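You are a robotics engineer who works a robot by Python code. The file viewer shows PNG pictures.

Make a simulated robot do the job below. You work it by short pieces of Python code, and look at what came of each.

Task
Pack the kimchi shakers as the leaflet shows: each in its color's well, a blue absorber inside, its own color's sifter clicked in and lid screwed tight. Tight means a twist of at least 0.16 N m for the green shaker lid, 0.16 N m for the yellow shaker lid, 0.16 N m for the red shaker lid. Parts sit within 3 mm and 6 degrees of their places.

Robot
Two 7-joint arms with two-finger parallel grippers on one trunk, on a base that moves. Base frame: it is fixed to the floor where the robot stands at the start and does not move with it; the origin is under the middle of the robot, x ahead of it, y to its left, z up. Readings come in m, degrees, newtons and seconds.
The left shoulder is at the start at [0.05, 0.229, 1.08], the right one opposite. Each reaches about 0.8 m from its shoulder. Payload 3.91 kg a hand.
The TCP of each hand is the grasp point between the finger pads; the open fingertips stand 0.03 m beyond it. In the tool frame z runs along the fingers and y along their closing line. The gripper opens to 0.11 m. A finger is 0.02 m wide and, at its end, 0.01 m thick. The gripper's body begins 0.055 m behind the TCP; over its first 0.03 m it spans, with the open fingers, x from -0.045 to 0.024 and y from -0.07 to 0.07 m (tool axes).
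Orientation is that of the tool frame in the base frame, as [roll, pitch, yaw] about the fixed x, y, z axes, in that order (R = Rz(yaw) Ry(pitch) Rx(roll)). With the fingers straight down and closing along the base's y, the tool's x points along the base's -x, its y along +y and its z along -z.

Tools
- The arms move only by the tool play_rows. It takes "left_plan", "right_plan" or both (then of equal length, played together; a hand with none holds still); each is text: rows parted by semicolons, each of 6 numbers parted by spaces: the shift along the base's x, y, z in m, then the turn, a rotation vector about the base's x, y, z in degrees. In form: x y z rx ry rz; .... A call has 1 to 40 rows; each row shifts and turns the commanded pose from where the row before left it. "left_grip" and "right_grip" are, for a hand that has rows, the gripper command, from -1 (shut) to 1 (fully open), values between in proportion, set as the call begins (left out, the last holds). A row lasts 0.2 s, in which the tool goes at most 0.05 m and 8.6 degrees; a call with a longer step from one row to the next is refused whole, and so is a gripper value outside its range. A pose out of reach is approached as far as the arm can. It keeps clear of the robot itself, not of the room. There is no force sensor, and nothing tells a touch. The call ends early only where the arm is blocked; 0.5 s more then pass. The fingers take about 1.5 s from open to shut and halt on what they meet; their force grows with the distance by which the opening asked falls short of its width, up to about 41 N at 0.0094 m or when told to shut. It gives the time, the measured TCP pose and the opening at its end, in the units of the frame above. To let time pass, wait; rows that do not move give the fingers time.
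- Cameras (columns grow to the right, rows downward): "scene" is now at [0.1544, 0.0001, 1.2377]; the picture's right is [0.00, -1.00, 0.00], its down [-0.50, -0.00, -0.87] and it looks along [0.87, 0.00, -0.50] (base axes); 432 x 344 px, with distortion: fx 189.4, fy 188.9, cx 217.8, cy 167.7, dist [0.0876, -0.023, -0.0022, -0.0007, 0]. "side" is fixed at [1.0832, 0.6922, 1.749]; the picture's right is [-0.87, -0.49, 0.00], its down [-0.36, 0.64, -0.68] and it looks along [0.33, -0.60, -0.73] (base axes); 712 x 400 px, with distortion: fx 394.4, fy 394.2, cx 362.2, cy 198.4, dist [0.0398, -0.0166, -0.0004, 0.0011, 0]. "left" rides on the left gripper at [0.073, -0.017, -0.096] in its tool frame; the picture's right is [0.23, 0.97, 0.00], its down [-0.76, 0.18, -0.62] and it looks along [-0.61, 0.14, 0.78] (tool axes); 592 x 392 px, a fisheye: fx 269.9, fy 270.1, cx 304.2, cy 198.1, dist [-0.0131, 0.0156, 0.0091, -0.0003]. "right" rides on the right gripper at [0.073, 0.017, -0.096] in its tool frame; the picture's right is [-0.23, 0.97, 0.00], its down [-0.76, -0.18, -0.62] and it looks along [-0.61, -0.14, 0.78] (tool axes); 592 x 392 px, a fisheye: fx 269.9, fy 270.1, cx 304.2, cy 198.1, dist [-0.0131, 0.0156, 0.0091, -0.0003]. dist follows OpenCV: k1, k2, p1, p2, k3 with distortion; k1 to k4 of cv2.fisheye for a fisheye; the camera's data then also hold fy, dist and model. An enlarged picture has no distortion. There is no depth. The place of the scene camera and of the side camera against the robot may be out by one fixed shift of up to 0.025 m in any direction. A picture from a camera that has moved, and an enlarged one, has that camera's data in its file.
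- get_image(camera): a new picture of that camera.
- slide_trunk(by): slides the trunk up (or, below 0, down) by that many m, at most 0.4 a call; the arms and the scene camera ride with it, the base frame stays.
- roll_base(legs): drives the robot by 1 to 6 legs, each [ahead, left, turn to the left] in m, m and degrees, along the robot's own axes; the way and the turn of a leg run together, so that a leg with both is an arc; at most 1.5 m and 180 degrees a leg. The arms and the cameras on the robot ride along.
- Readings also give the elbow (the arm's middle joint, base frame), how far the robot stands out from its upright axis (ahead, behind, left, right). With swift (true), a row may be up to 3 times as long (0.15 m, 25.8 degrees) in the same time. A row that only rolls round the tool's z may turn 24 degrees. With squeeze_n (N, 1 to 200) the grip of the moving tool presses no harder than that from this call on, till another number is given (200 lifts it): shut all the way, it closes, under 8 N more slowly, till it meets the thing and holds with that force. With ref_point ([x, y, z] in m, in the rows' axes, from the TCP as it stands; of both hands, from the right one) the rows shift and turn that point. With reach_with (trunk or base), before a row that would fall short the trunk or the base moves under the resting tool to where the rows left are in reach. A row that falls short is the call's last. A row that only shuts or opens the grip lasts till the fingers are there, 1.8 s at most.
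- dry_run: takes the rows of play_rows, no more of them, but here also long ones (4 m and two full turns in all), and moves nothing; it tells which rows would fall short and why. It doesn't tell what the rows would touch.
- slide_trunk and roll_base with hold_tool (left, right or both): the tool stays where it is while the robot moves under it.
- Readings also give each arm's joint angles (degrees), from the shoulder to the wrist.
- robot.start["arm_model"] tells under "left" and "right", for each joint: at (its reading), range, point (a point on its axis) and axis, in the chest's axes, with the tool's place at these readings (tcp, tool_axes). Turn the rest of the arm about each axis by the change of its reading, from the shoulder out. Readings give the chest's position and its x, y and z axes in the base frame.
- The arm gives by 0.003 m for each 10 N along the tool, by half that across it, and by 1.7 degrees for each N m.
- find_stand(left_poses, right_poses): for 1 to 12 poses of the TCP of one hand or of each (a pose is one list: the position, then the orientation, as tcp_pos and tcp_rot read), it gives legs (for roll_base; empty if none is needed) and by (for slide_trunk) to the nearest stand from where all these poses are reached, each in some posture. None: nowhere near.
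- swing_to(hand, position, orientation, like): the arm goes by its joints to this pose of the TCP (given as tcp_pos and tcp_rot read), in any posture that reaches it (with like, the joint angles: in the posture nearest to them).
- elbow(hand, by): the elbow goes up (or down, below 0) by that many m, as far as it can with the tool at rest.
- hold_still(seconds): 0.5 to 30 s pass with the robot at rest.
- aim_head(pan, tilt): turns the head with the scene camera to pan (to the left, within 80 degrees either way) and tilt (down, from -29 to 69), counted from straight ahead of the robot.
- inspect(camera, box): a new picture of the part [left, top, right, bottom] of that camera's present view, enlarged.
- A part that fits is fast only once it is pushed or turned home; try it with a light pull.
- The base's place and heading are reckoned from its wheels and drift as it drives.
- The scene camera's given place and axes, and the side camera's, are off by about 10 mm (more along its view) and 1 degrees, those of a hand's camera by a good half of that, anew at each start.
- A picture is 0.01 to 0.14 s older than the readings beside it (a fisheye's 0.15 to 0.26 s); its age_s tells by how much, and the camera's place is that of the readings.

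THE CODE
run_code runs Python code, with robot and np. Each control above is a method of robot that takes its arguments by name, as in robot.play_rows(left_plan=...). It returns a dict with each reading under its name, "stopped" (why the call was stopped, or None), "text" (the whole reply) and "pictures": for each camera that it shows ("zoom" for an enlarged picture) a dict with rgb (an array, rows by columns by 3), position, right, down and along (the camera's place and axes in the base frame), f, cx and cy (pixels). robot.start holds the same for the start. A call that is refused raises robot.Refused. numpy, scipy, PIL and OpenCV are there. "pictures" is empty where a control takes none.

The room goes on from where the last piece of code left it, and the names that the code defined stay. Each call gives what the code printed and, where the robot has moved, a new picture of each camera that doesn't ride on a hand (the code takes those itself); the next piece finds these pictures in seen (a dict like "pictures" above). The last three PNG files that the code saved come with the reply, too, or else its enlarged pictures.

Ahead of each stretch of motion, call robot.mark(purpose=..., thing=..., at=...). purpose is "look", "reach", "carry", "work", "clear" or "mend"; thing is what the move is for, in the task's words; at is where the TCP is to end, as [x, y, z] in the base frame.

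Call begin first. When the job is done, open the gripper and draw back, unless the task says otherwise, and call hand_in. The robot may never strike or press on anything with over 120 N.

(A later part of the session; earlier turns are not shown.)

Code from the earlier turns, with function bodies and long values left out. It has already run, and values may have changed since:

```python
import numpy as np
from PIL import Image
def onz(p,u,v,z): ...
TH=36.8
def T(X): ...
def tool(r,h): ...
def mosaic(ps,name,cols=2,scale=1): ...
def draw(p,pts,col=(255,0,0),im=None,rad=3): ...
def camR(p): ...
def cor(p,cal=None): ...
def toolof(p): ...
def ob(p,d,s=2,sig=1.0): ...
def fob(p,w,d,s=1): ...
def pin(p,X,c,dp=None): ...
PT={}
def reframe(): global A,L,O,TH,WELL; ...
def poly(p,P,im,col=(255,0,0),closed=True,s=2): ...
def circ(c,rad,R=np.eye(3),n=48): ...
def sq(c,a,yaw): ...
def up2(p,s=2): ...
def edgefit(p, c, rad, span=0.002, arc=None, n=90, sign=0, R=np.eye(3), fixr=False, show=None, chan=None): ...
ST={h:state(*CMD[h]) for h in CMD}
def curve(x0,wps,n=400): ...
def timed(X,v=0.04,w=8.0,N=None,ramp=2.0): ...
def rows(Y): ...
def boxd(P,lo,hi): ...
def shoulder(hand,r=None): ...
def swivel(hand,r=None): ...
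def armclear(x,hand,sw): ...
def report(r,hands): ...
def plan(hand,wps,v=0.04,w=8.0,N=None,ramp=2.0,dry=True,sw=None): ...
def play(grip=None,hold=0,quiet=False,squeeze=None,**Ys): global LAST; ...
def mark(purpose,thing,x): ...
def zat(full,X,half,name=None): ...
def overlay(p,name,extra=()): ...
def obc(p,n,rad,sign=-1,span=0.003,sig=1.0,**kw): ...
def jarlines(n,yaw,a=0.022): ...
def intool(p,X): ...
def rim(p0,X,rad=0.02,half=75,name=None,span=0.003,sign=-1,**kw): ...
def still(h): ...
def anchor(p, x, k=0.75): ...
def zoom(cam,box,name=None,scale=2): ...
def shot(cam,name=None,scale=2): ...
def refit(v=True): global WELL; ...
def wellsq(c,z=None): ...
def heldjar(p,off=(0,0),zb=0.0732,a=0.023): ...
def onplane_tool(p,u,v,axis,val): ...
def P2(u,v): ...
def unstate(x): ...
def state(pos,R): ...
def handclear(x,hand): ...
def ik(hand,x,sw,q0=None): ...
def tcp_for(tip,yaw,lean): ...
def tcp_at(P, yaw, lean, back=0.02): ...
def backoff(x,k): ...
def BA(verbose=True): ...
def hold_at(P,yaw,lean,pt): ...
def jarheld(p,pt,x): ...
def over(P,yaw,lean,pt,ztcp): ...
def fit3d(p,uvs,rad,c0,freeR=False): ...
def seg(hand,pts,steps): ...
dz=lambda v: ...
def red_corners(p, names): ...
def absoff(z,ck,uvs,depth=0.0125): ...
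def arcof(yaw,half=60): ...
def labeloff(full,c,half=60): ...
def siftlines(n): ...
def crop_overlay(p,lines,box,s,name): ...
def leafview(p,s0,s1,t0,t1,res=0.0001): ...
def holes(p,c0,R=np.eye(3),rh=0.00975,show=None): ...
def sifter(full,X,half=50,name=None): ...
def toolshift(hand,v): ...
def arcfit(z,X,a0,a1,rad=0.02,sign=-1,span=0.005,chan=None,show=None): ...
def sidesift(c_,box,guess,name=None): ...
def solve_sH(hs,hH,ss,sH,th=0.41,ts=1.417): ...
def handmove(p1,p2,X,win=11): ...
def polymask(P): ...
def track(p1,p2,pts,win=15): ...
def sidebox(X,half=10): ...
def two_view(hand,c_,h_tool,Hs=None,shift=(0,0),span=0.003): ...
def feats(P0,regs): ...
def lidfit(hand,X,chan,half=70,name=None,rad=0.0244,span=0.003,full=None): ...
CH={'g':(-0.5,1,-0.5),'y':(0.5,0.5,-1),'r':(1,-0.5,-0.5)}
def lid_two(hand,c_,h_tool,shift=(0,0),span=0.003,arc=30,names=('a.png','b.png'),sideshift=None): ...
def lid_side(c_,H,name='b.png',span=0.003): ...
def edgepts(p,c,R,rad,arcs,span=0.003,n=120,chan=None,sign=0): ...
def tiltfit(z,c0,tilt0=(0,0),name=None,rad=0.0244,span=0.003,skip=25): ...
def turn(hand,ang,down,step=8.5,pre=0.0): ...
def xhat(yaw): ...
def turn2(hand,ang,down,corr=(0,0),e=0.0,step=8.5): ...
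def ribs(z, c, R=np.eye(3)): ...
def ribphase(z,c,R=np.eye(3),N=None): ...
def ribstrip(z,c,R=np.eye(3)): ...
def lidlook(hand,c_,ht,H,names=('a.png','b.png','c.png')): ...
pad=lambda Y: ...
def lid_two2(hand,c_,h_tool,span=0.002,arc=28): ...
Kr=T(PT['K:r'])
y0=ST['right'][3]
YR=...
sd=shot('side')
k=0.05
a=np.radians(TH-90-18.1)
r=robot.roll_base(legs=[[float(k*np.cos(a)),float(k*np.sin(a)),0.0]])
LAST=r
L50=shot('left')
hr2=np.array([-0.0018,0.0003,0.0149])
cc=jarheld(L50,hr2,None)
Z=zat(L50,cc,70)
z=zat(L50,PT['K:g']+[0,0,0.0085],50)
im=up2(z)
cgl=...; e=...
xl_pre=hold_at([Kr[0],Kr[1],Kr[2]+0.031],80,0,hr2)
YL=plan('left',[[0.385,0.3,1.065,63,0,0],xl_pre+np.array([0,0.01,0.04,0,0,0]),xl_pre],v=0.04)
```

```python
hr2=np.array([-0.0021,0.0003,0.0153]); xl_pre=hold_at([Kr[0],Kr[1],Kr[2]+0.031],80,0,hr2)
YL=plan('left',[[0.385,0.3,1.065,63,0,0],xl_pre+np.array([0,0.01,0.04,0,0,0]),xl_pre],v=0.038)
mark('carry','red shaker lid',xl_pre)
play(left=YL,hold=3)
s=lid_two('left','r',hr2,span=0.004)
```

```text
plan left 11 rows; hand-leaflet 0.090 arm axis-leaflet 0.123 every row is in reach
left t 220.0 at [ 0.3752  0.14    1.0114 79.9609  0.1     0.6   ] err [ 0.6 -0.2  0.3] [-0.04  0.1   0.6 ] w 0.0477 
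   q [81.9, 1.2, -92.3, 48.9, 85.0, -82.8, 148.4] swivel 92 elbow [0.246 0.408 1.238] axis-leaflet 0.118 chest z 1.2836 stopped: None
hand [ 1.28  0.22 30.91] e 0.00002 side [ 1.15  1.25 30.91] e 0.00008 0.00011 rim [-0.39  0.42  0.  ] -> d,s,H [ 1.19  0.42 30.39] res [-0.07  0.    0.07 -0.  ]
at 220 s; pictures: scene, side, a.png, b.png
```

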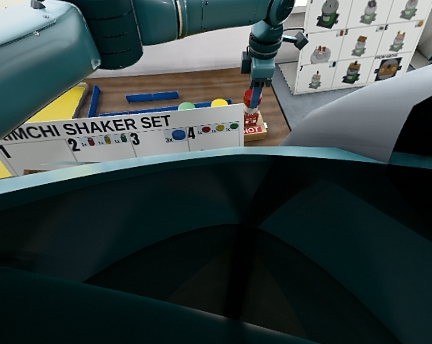

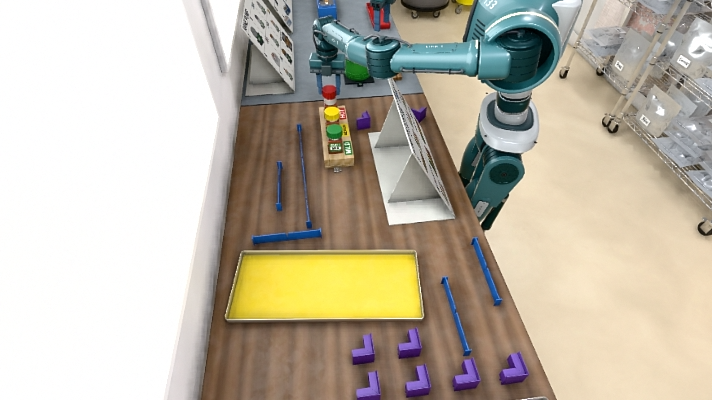

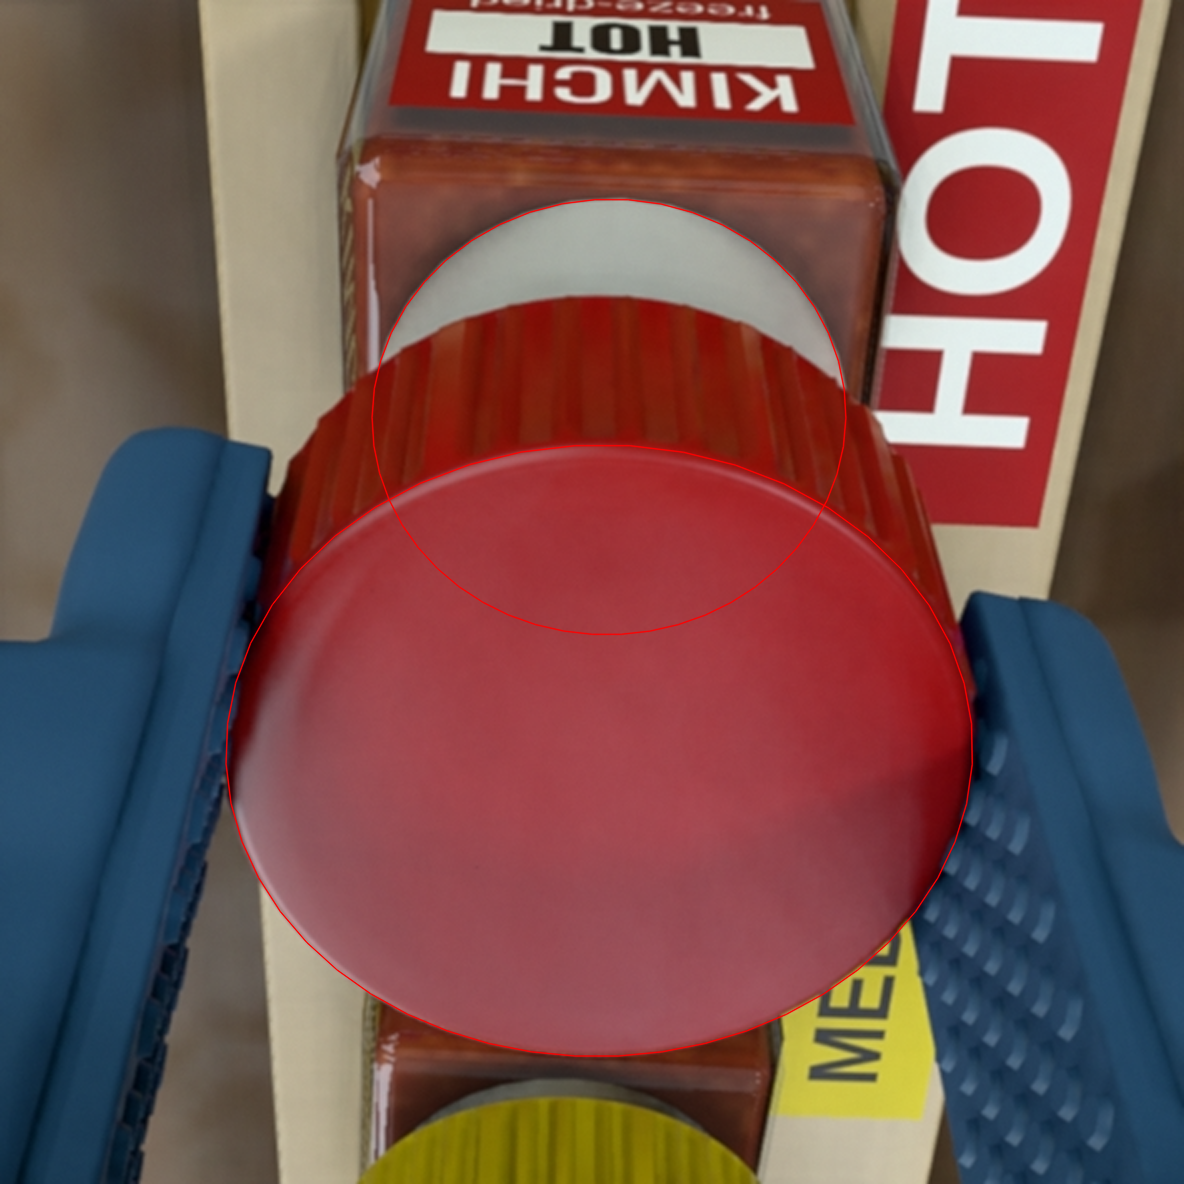

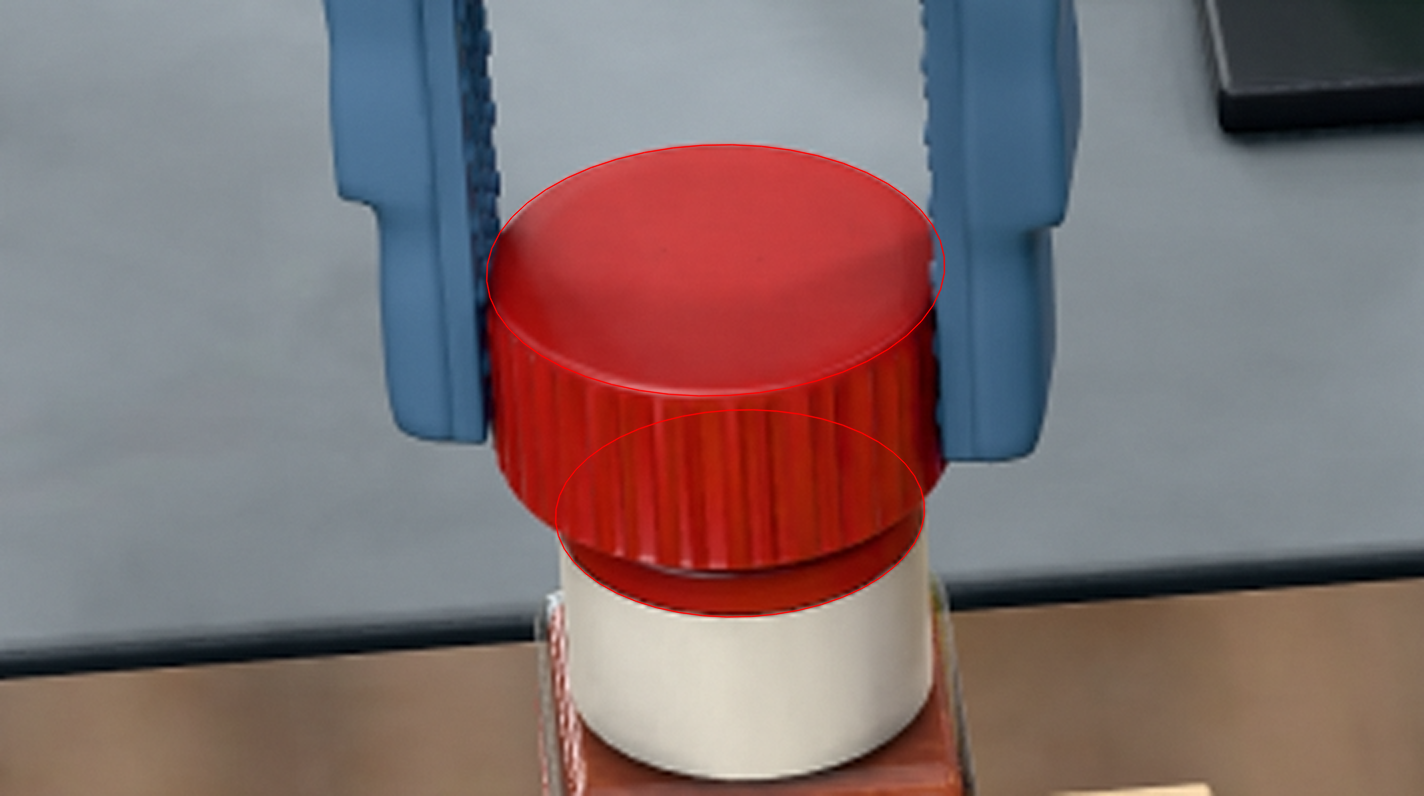

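```python
xl=ST['left']+np.array([-s[0]*0.75,-s[1]*0.6,-(s[2]-0.0268),0,0,0])
mark('carry','red shaker lid',xl+dz(-0.014))
play(left=seg('left',[xl],[2]),hold=3)
s=lid_two2('left','r',hr2)
```

```text
left t 221.0 at [ 0.3745  0.1395  1.0073 80.0609  0.1     0.6   ] err [ 0.8 -0.4 -0.2] [0.06 0.1  0.6 ] w 0.0477 
   q [81.6, 1.1, -92.4, 48.8, 84.8, -82.5, 148.4] swivel 90 elbow [0.244 0.404 1.238] axis-leaflet 0.117 chest z 1.2836 stopped: None
lid [0.3735 0.143  0.9915] normal leans d,s (deg) [ 0.5  -0.23] e 0.00007 in tool [-2.66  0.31 15.96]
hand [ 0.89  0.14 27.32] e 0.00000 side [ 0.69  0.06 27.32] e 0.00011 0.00009 neck [-0.43  1.24  0.  ] -> d,s,H [ 0.79  0.12 27.36] res [-0.1  0.   0.1 -0. ]
at 221 s; pictures: scene, side, a.png, b.png
```

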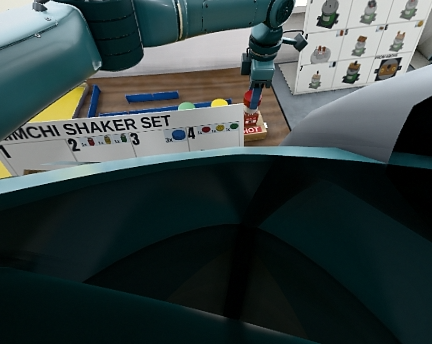

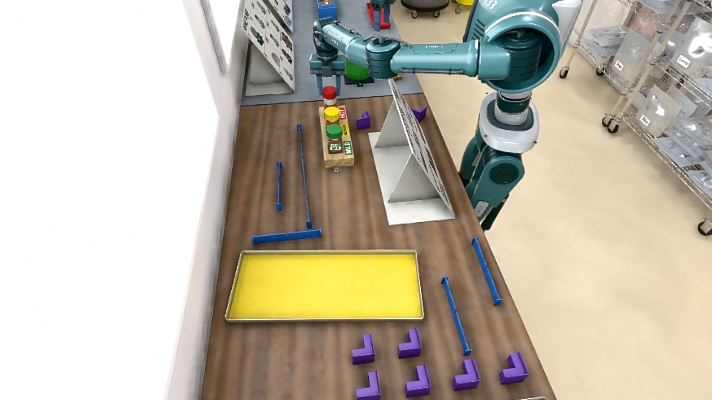

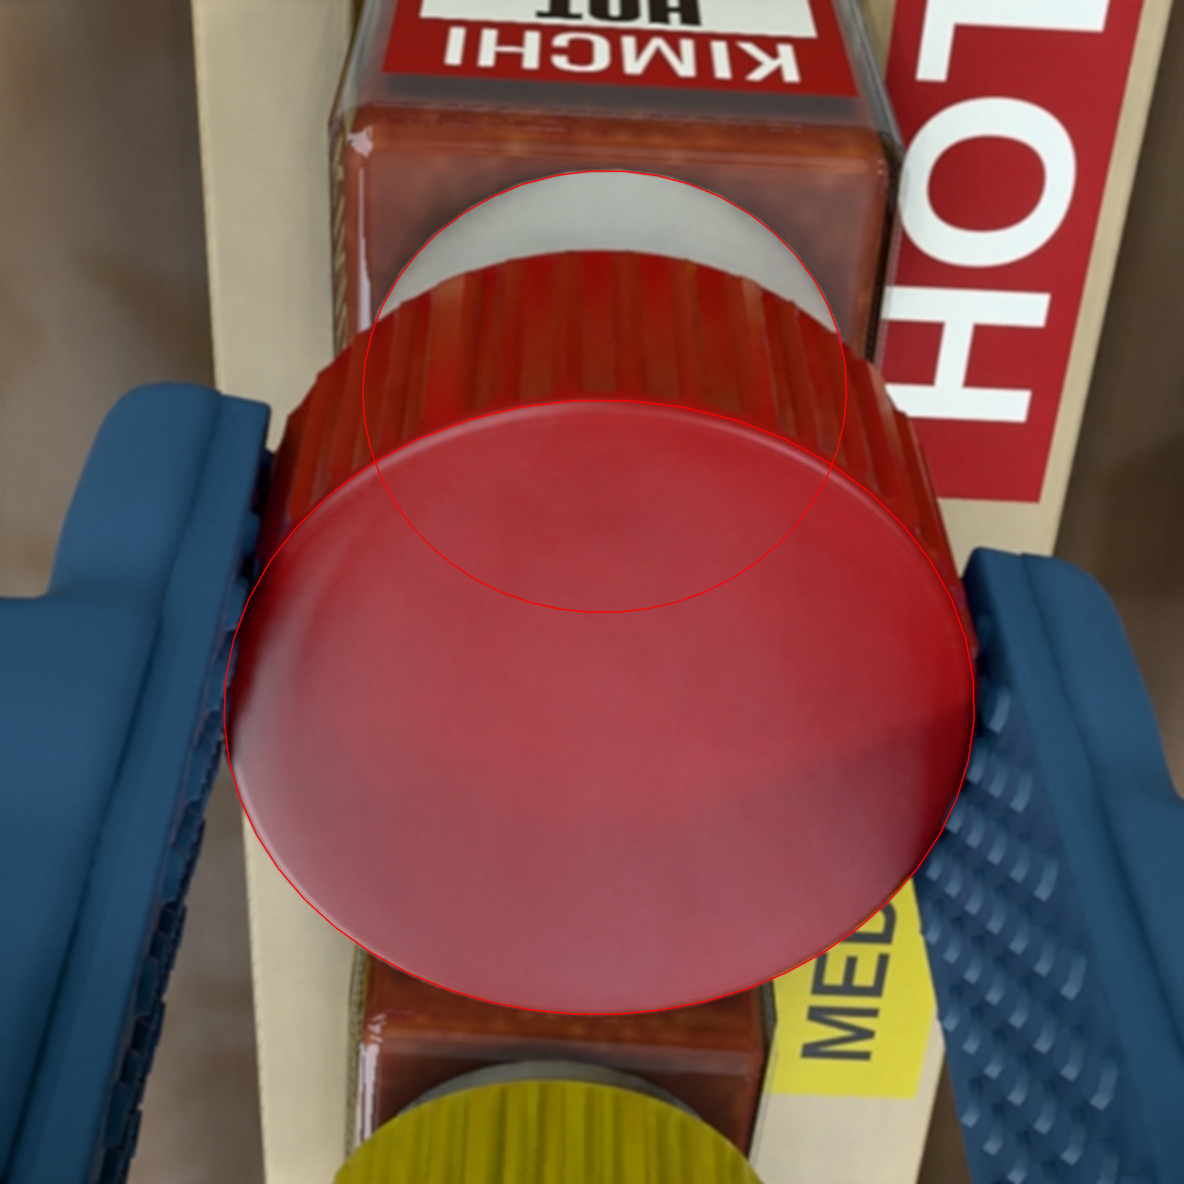

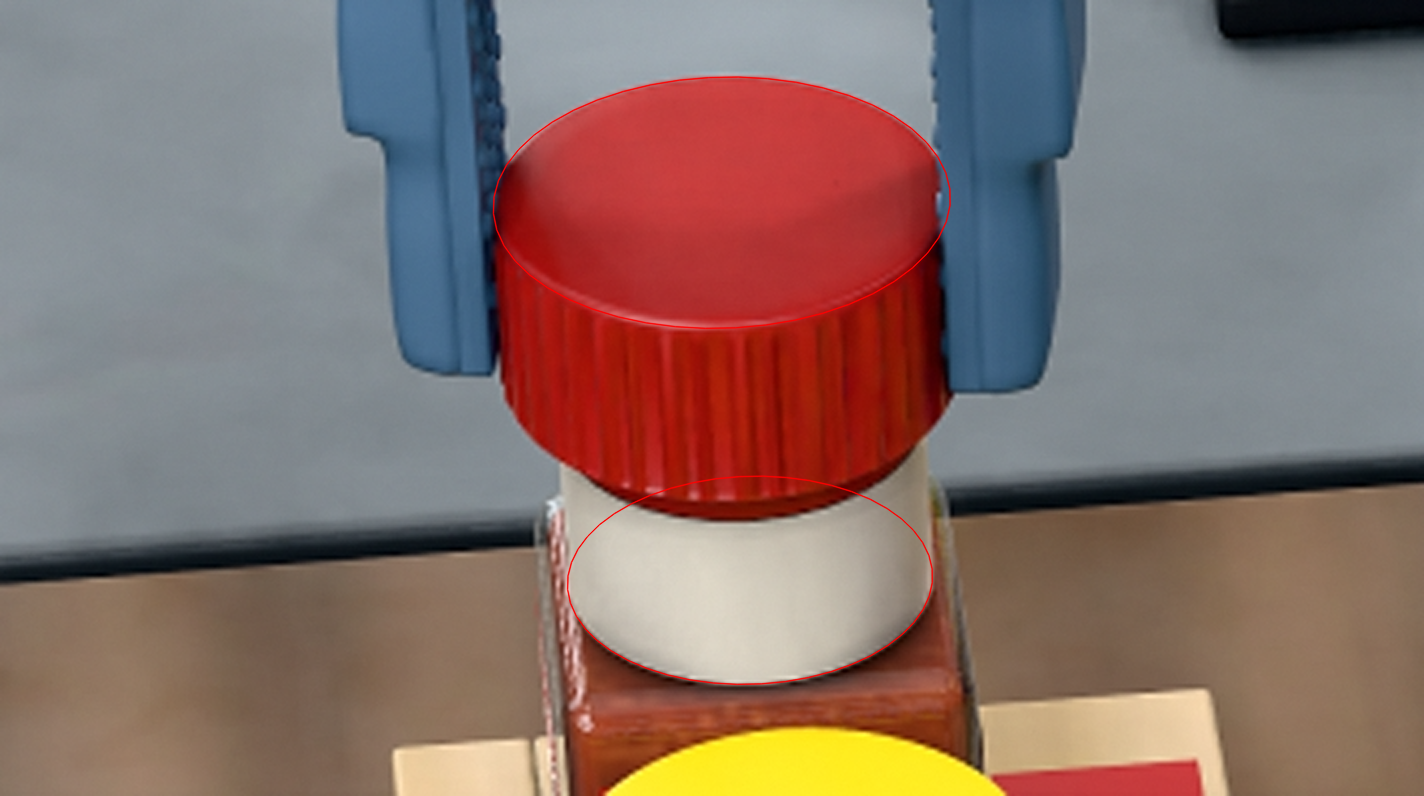

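```python
x0=ST['left']+np.array([-0.0007,-0.0001,0,0,0,0]); xl=x0+dz(-(s[2]-0.0124))
mark('carry','red shaker lid',xl)
play(left=seg('left',[x0+dz(-0.001),x0+dz(-0.005),xl],[1,2,4]),hold=2)
STR=[]; lidlook('left','r',hr2,0.0135)
```

```text
left t 222.9 at [ 0.3732  0.1393  0.9944 80.0609 -0.      0.5   ] err [ 0.1 -0.6  1.9] [ 0.06 -0.    0.5 ] w 0.0477 
   q [80.2, 0.4, -92.5, 47.4, 84.1, -81.4, 147.8] swivel 92 elbow [0.242 0.404 1.23 ] axis-leaflet 0.109 chest z 1.2836 stopped: None
lid [0.3732 0.1421 0.9774] normal leans d,s (deg) [ 0.39 -0.2 ] e 0.00005 in tool [-2.41  0.22 15.34]
side: neck [-0.68 -0.14  0.  ] lid-neck [-0.04  0.22 33.5 ] e 0.00007 0.00008 H if centred 13.36
at 223 s; pictures: scene, side, a.png, c.png, b.png
```

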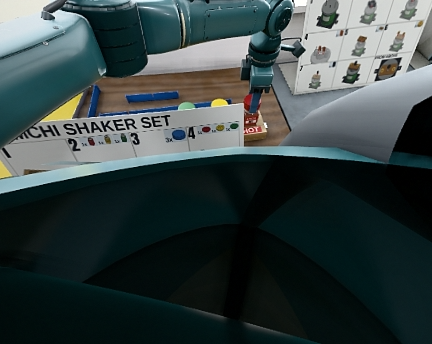

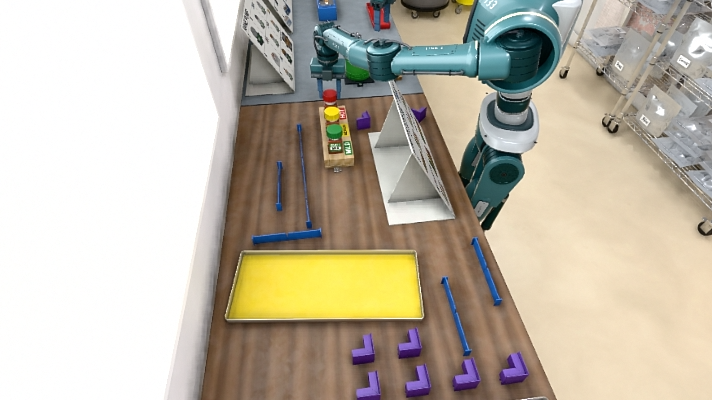

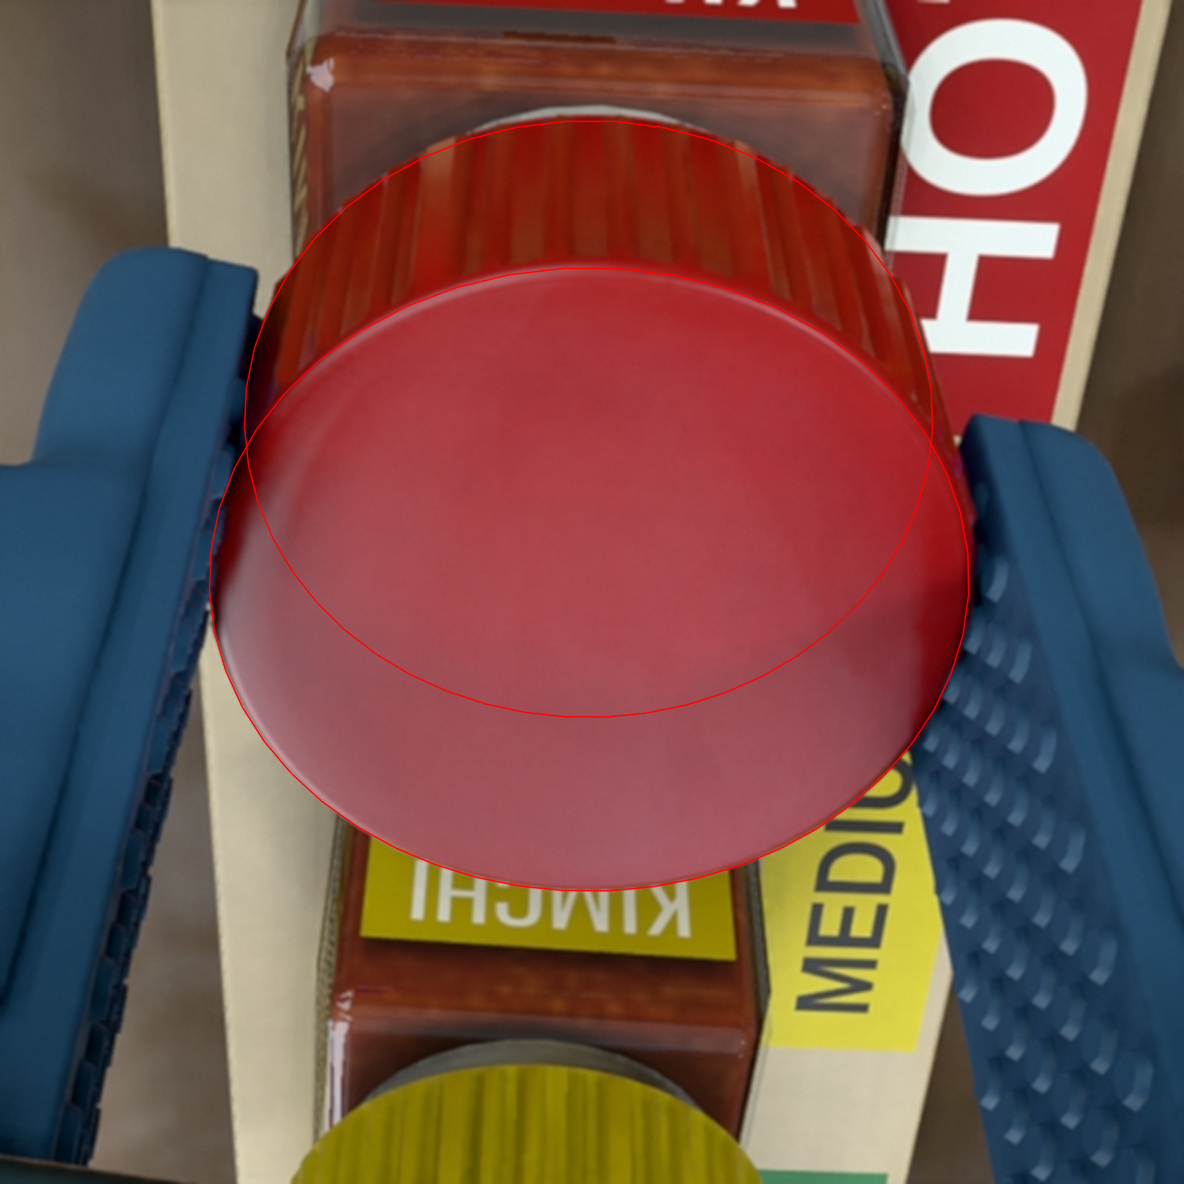

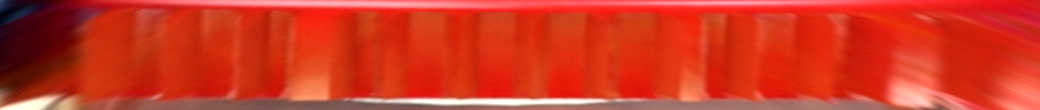

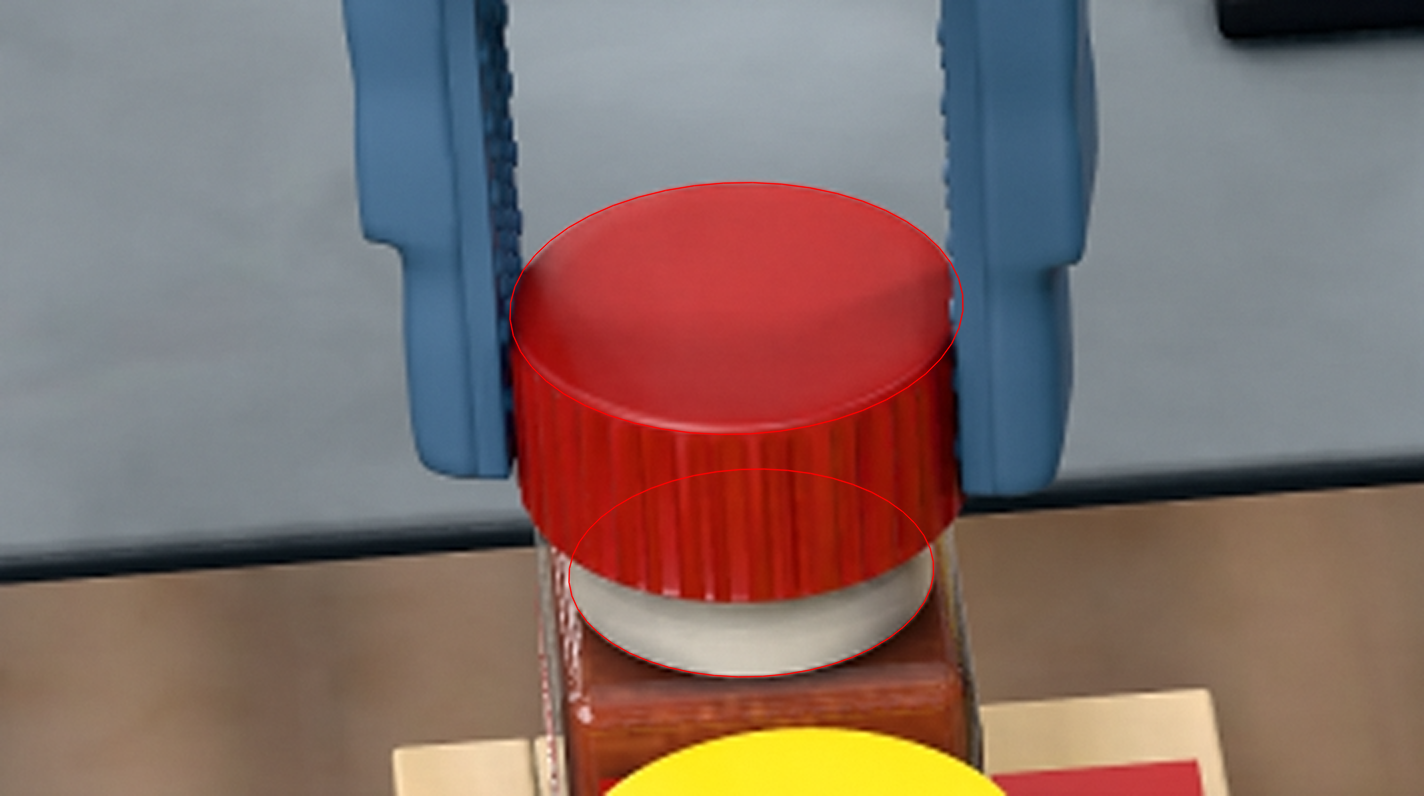

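```python
Y=turn2('left',300,0.0034,corr=(0.0002,0.0008),e=-0.0008)
print(min(handclear(y,'left') for y in Y),robot.dry_run(left_plan=';'.join(rows(Y)))['text'])
mark('work','red shaker lid: screw on',Y[-1])
play(left=Y,squeeze=11,hold=2)
lidlook('left','r',hr2,0.0101)
```

```text
0.06570860857525837 every row is in reach
left t 230.6 at [  0.3742   0.1397   0.9911 139.8609   0.1      0.3   ] err [ 0.2 -1.3  2. ] [-0.14  0.1   0.3 ] w 0.0481 
   q [81.2, -0.1, -95.6, 46.3, 87.2, -80.2, -152.9] swivel 88 elbow [0.243 0.403 1.234] axis-leaflet 0.113 chest z 1.2836 stopped: None
lid [0.3723 0.1418 0.9748] normal leans d,s (deg) [-0.52  0.26] e 0.00008 in tool [-1.81  0.33 14.65]
side: neck [-0.21  0.86  0.  ] lid-neck [ 0.06 -0.07 30.1 ] e 0.00010 0.00012 H if centred 10.15
at 231 s; pictures: scene, side, a.png, c.png, b.png
```

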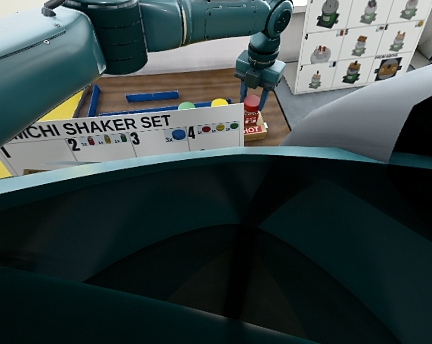

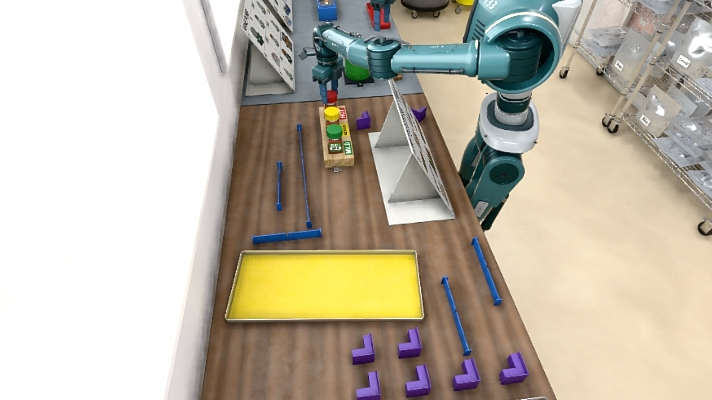

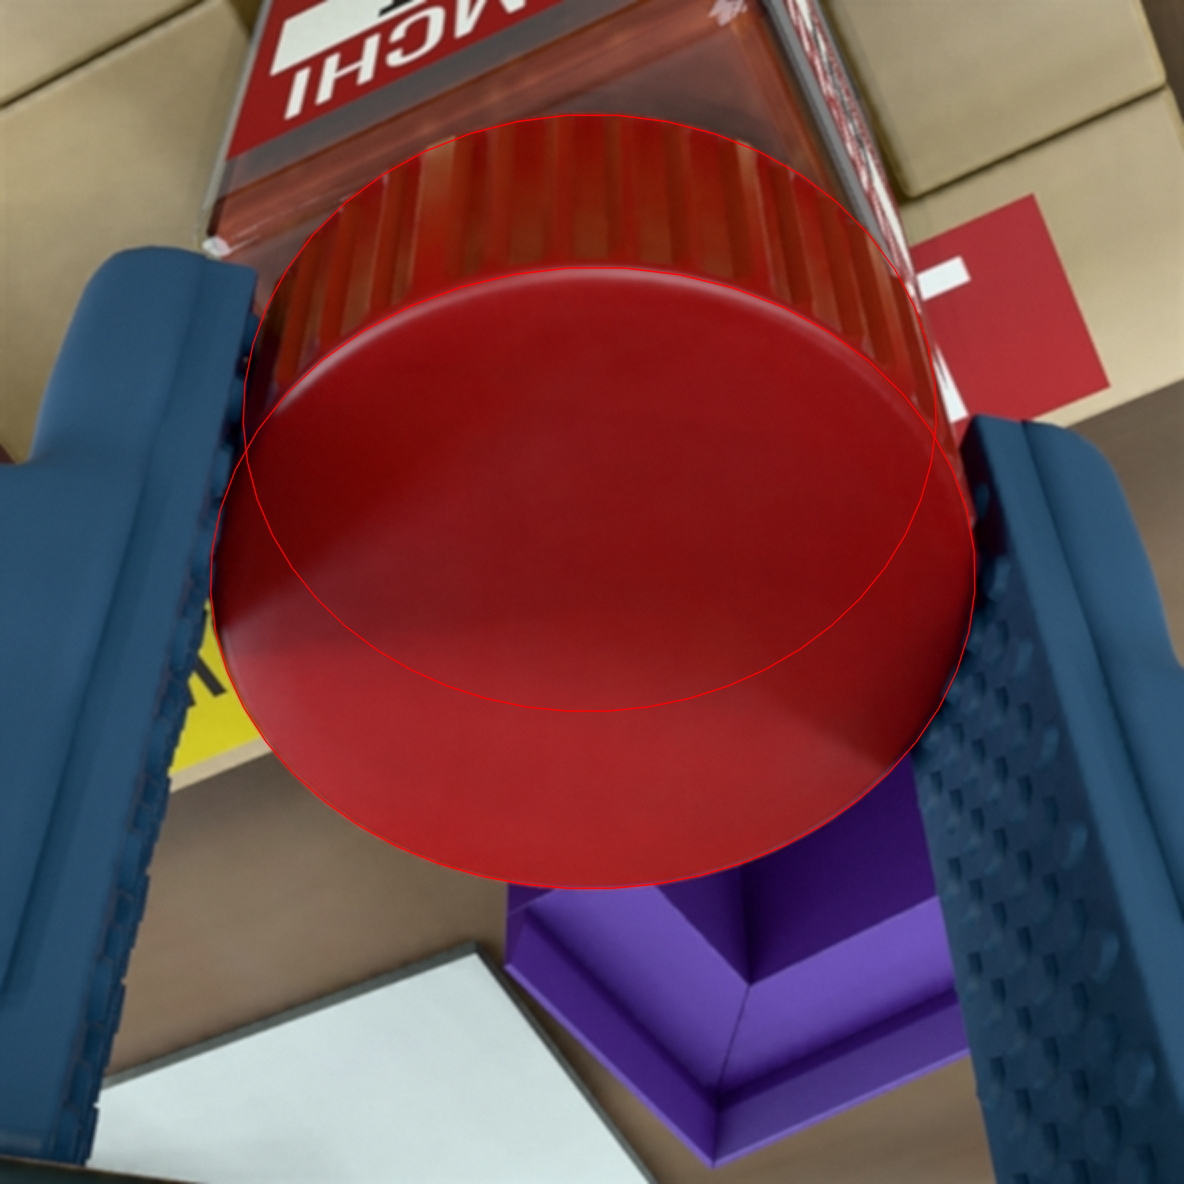

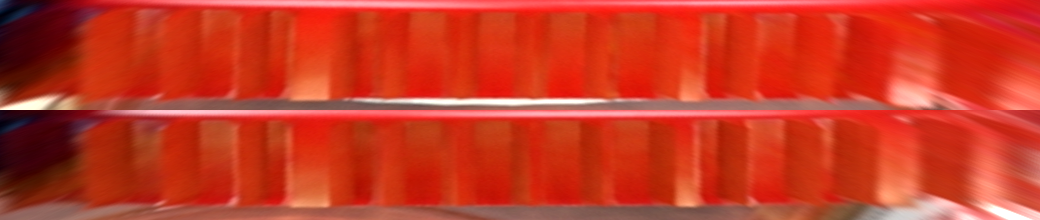

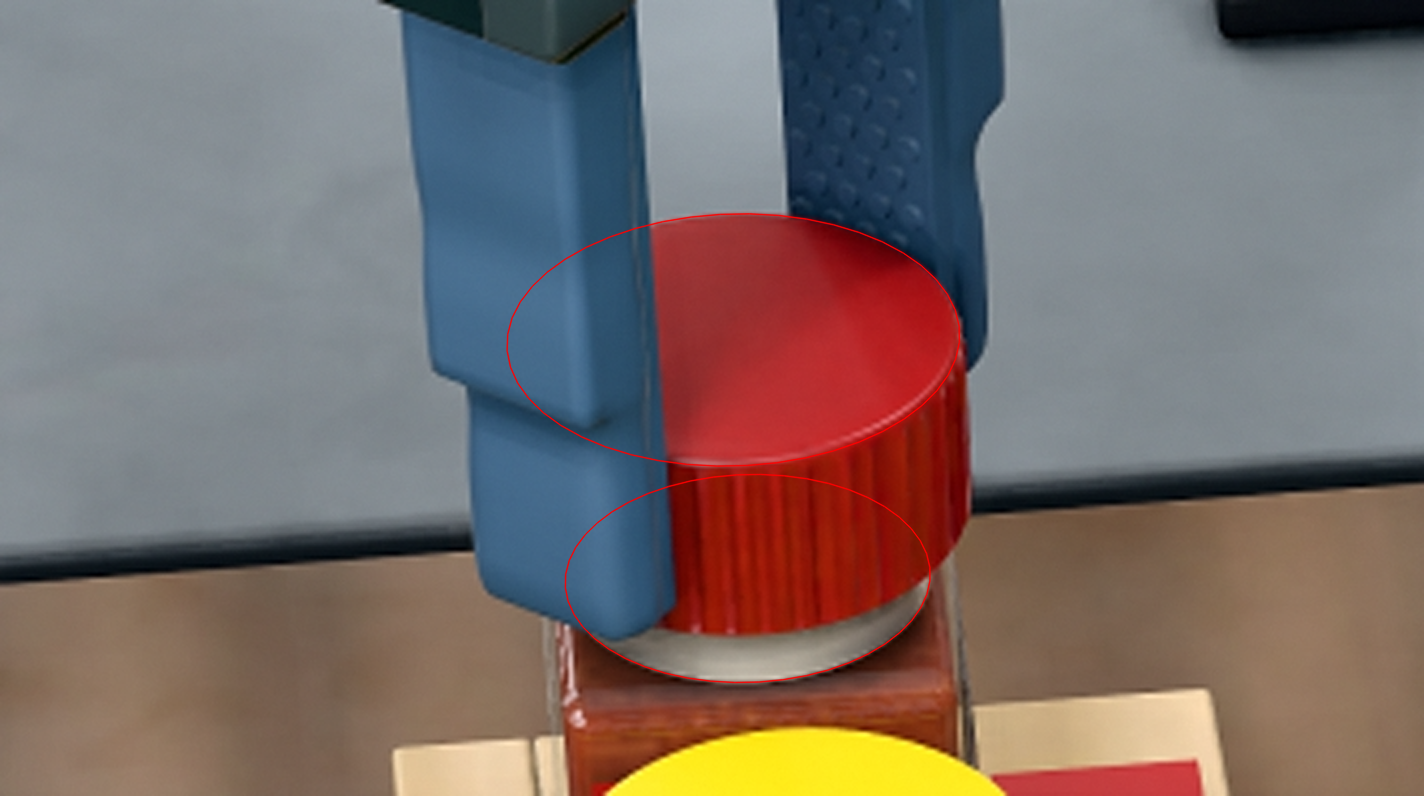

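```python
x=toolshift('left',[-0.0008,0,0]); xb=x+np.array([0,0,0,200,0,0])
mark('reach','red shaker lid: new grip for the next turn',xb)
play(left=still('left'),grip=0.060,quiet=True)
Y=seg('left',[x+np.array([0,0,0,8,0,0]),x+np.array([0,0,0,24,0,0]),xb-np.array([0,0,0,22,0,0]),xb-np.array([0,0,0,7,0,0]),xb],[1,1,7,1,1])
play(left=Y,hold=2)
STR=[]; lidlook('left','r',[-0.0012,0.0003,0.0142],0.0101)
```

```text
left t 234.1 at [  0.3738   0.14     0.9881 -20.0391   0.2      0.2   ] err [ 0.4 -1.5 -1. ] [-0.04  0.2   0.2 ] w 0.06 
   q [81.5, 0.6, -96.0, 47.5, 87.7, -79.6, 47.7] swivel 88 elbow [0.243 0.409 1.231] axis-leaflet 0.110 chest z 1.2806 stopped: None
lid [0.3757 0.141  0.9713] normal leans d,s (deg) [-12.31   0.3 ] e 0.00017 in tool [-2.33  0.34 17.19]
side: neck [0.05 1.35 0.  ] lid-neck [-0.28 -0.27 30.1 ] e 0.00006 0.00014 H if centred 10.28
at 234 s; pictures: scene, side, a.png, c.png, b.png
```

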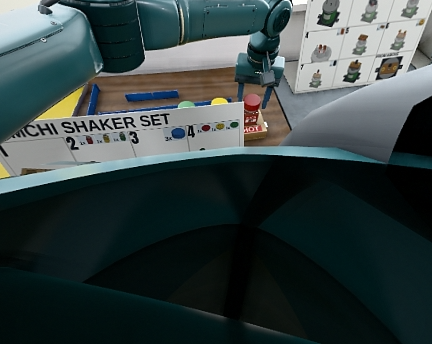

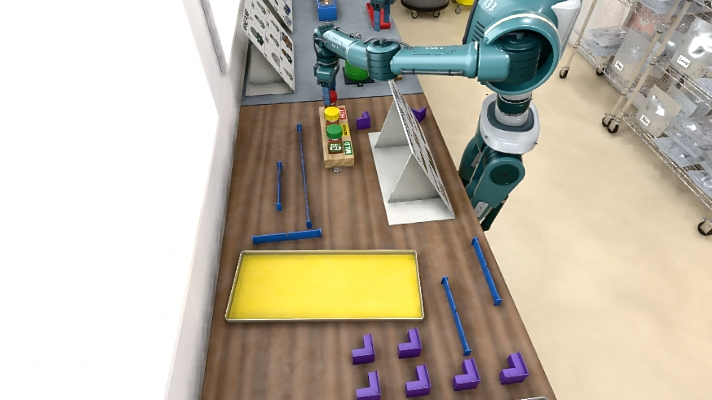

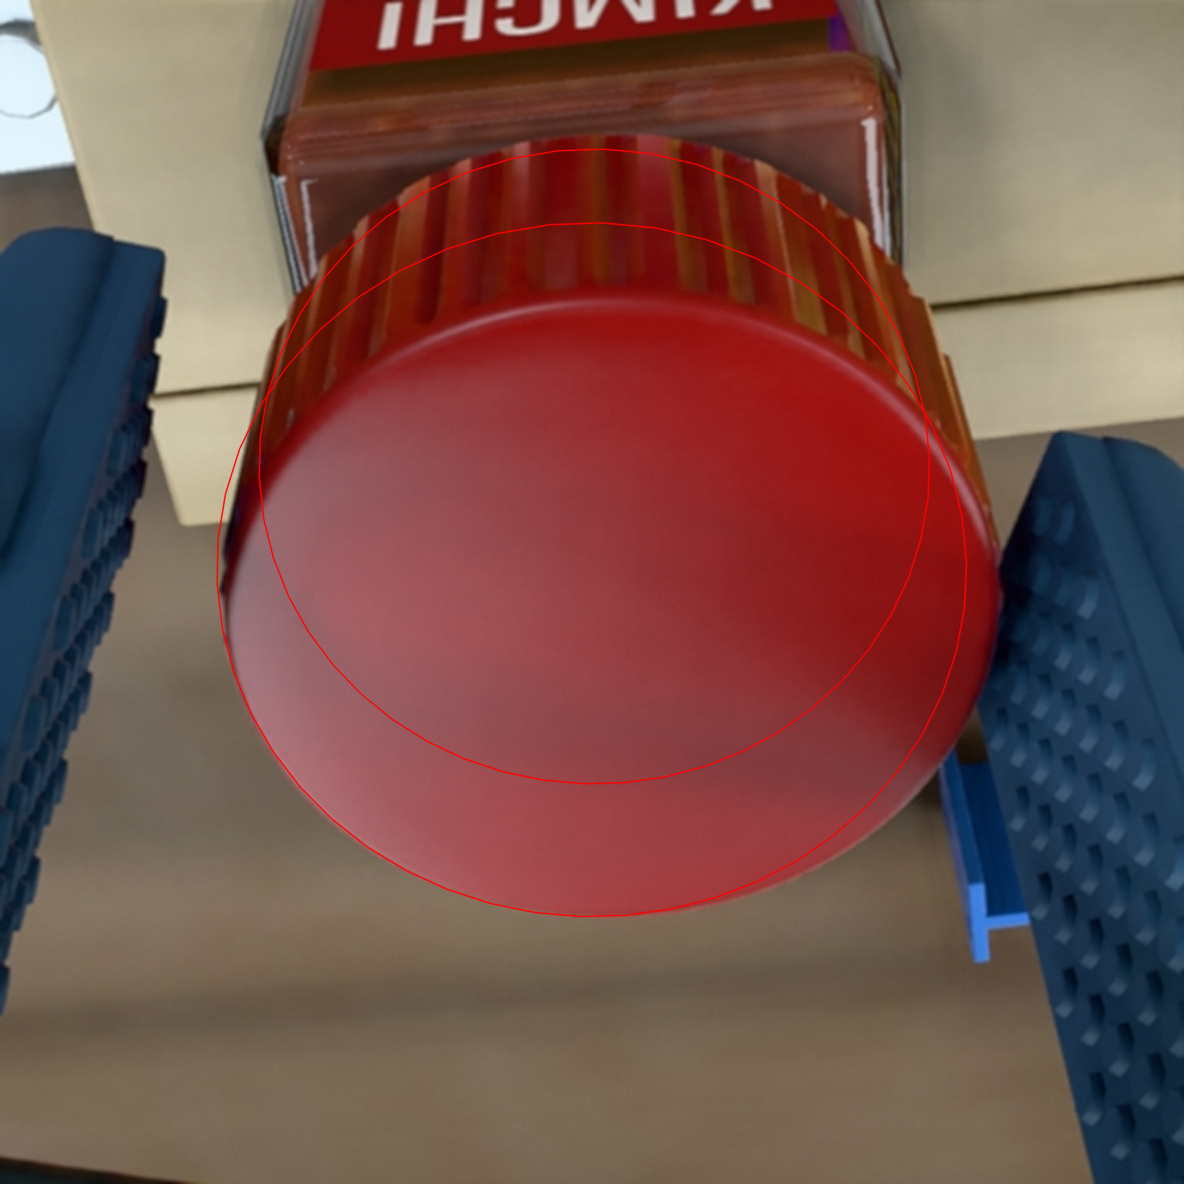

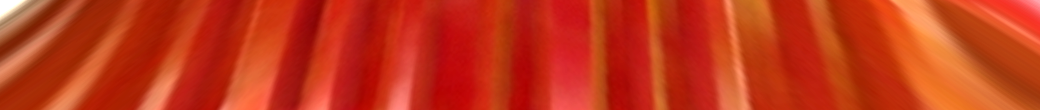

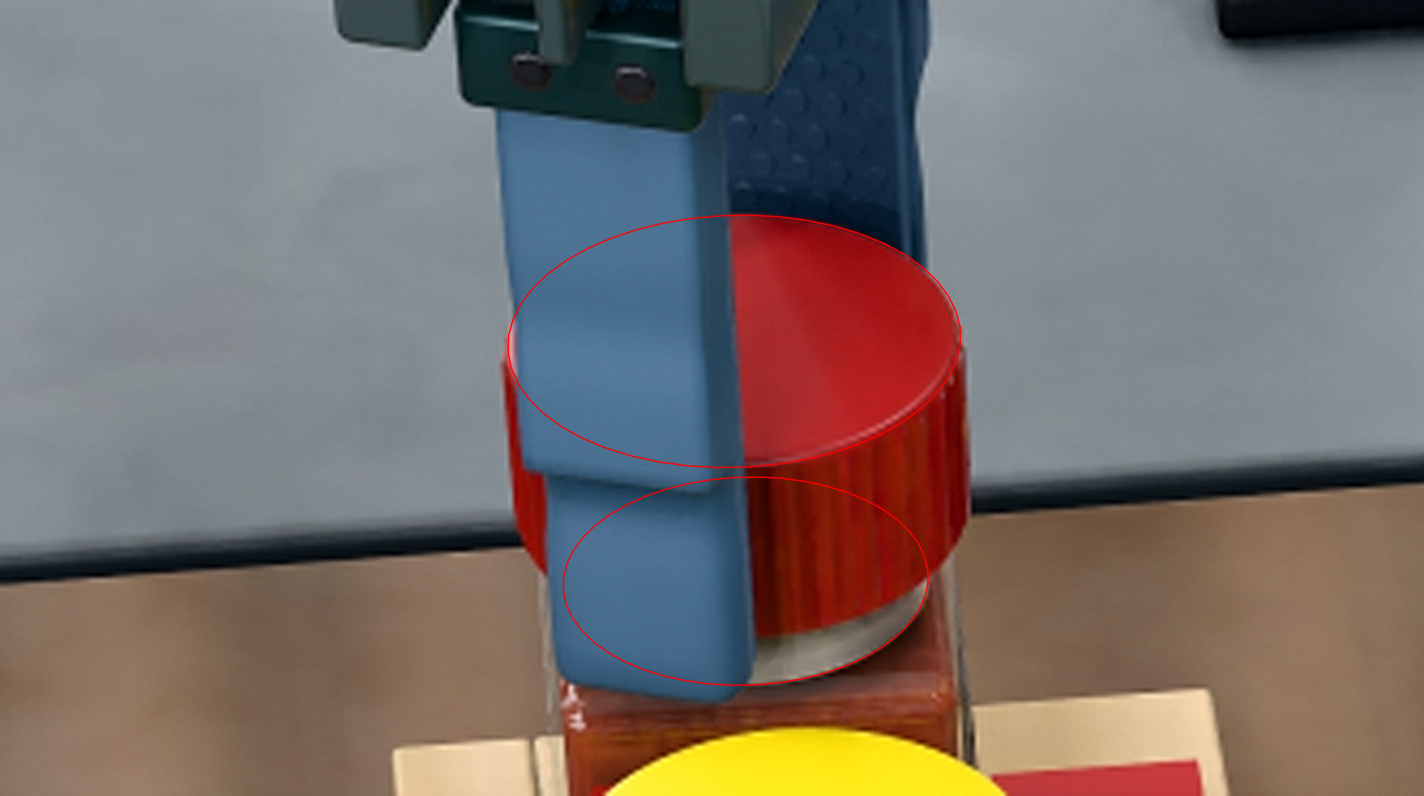

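```python
F=shot('left'); cc=jarheld(F,np.array([-0.0032,0.0017,0.0137]),None); c1,r1,Z=lidfit('left',cc,CH['r'],full=F); c,R=tiltfit(Z,c1,(0,0),'a.png',span=0.001)
```

```text
lid at [0.3766 0.1421 0.9748] r 0.02470 e 0.00001 in tool [-2.8   1.71 13.7 ] by size [-1.83  1.45 12.33]
lid [0.3767 0.1422 0.9752] normal leans d,s (deg) [ 0.22 -0.32] e 0.00006 in tool [-2.89  1.82 13.34]
at 234 s; pictures: a.png
```

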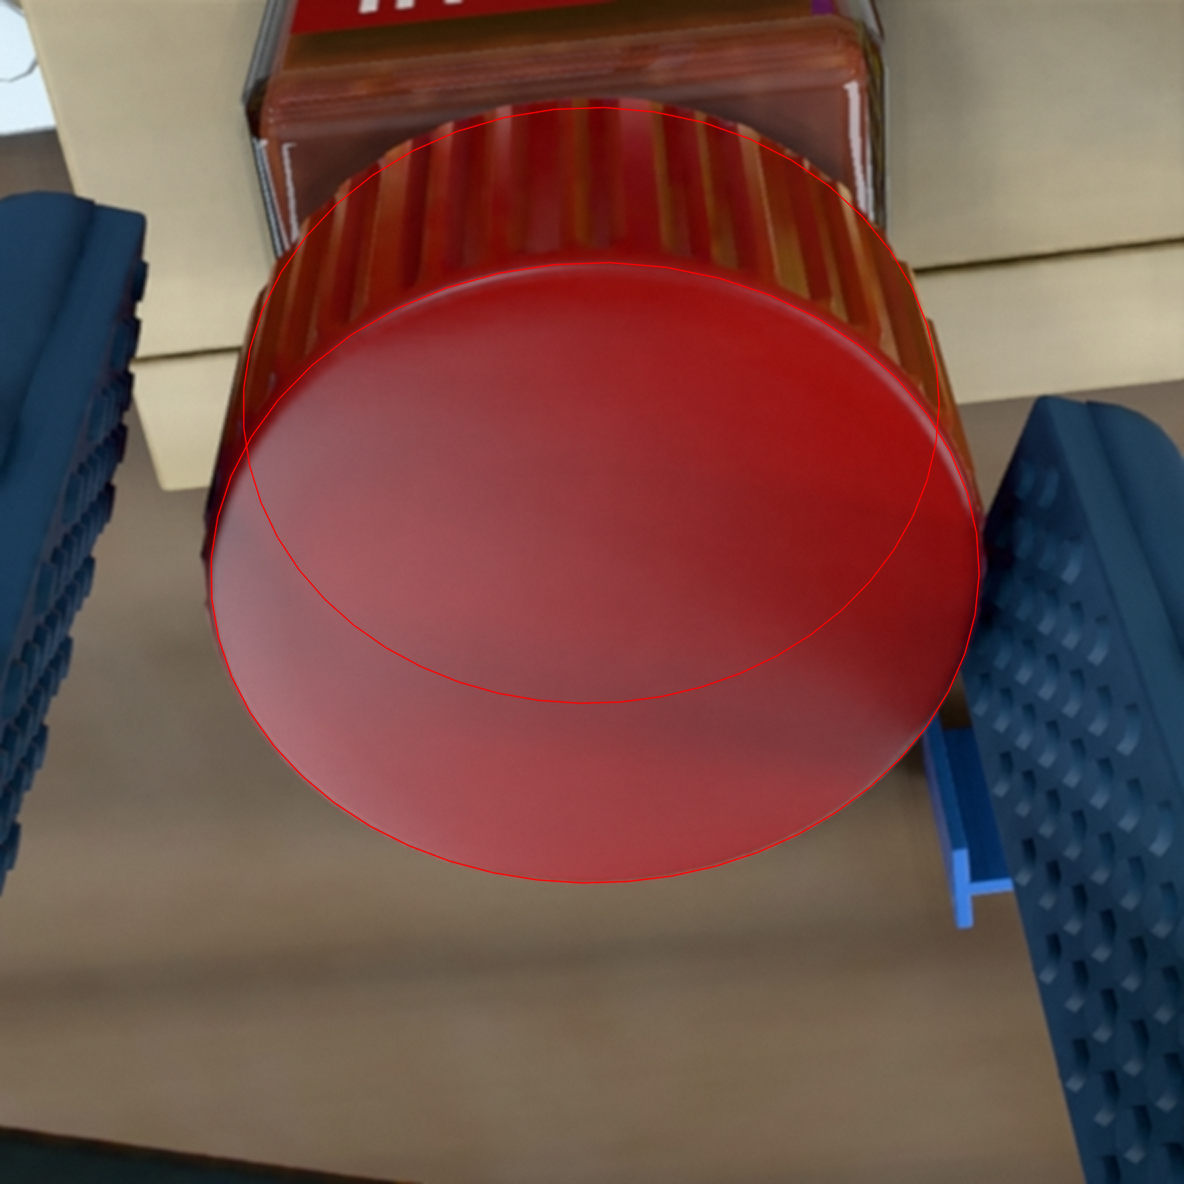

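```python
x=toolshift('left',[-0.001,0.0012,0])
mark('work','red shaker lid: screw tight',x+dz(-0.0017))
play(left=seg('left',[x],[1]),grip=0,squeeze=11,hold=3)
hr3=[-0.0015,0.0004,0.0132]; STR=[]; lidlook('left','r',hr3,0.0102)
play(left=turn2('left',169,0.0018,corr=(-0.0002,-0.0002),e=-0.0003),hold=2)
lidlook('left','r',hr3,0.0085)
```

```text
left t 235.2 at [  0.3737   0.14     0.9882 -20.0391   0.2      0.2   ] err [-1.  -2.3 -0.9] [-0.04  0.2   0.2 ] w 0.0482 
   q [81.5, 0.6, -96.0, 47.5, 87.7, -79.7, 47.7] swivel 88 elbow [0.241 0.407 1.231] axis-leaflet 0.109 chest z 1.2806 stopped: None
lid [0.3763 0.1418 0.9754] normal leans d,s (deg) [ 0.46 -0.95] e 0.00005 in tool [-1.88  0.37 13.18]
side: neck [-0.22  0.14  0.  ] lid-neck [-0.43  0.47 30.2 ] e 0.00008 0.00016 H if centred 9.90
left t 239.7 at [  0.374    0.14     0.9864 171.1609  -0.1      0.3   ] err [-1.1 -1.9 -0.9] [ 0.16 -0.1   0.3 ] w 0.0482 
   q [81.5, 0.3, -95.9, 46.9, 87.5, -80.1, -121.2] swivel 86 elbow [0.244 0.406 1.233] axis-leaflet 0.112 chest z 1.2801 stopped: None
lid [0.3737 0.1419 0.9742] normal leans d,s (deg) [-0.16 -0.1 ] e 0.00004 in tool [-0.93  0.18 12.85]
side: neck [0.86 1.17 0.  ] lid-neck [-0.52 -0.07 28.5 ] e 0.00015 0.00015 H if centred 8.55
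at 240 s; pictures: scene, side, a.png, c.png, b.png
```

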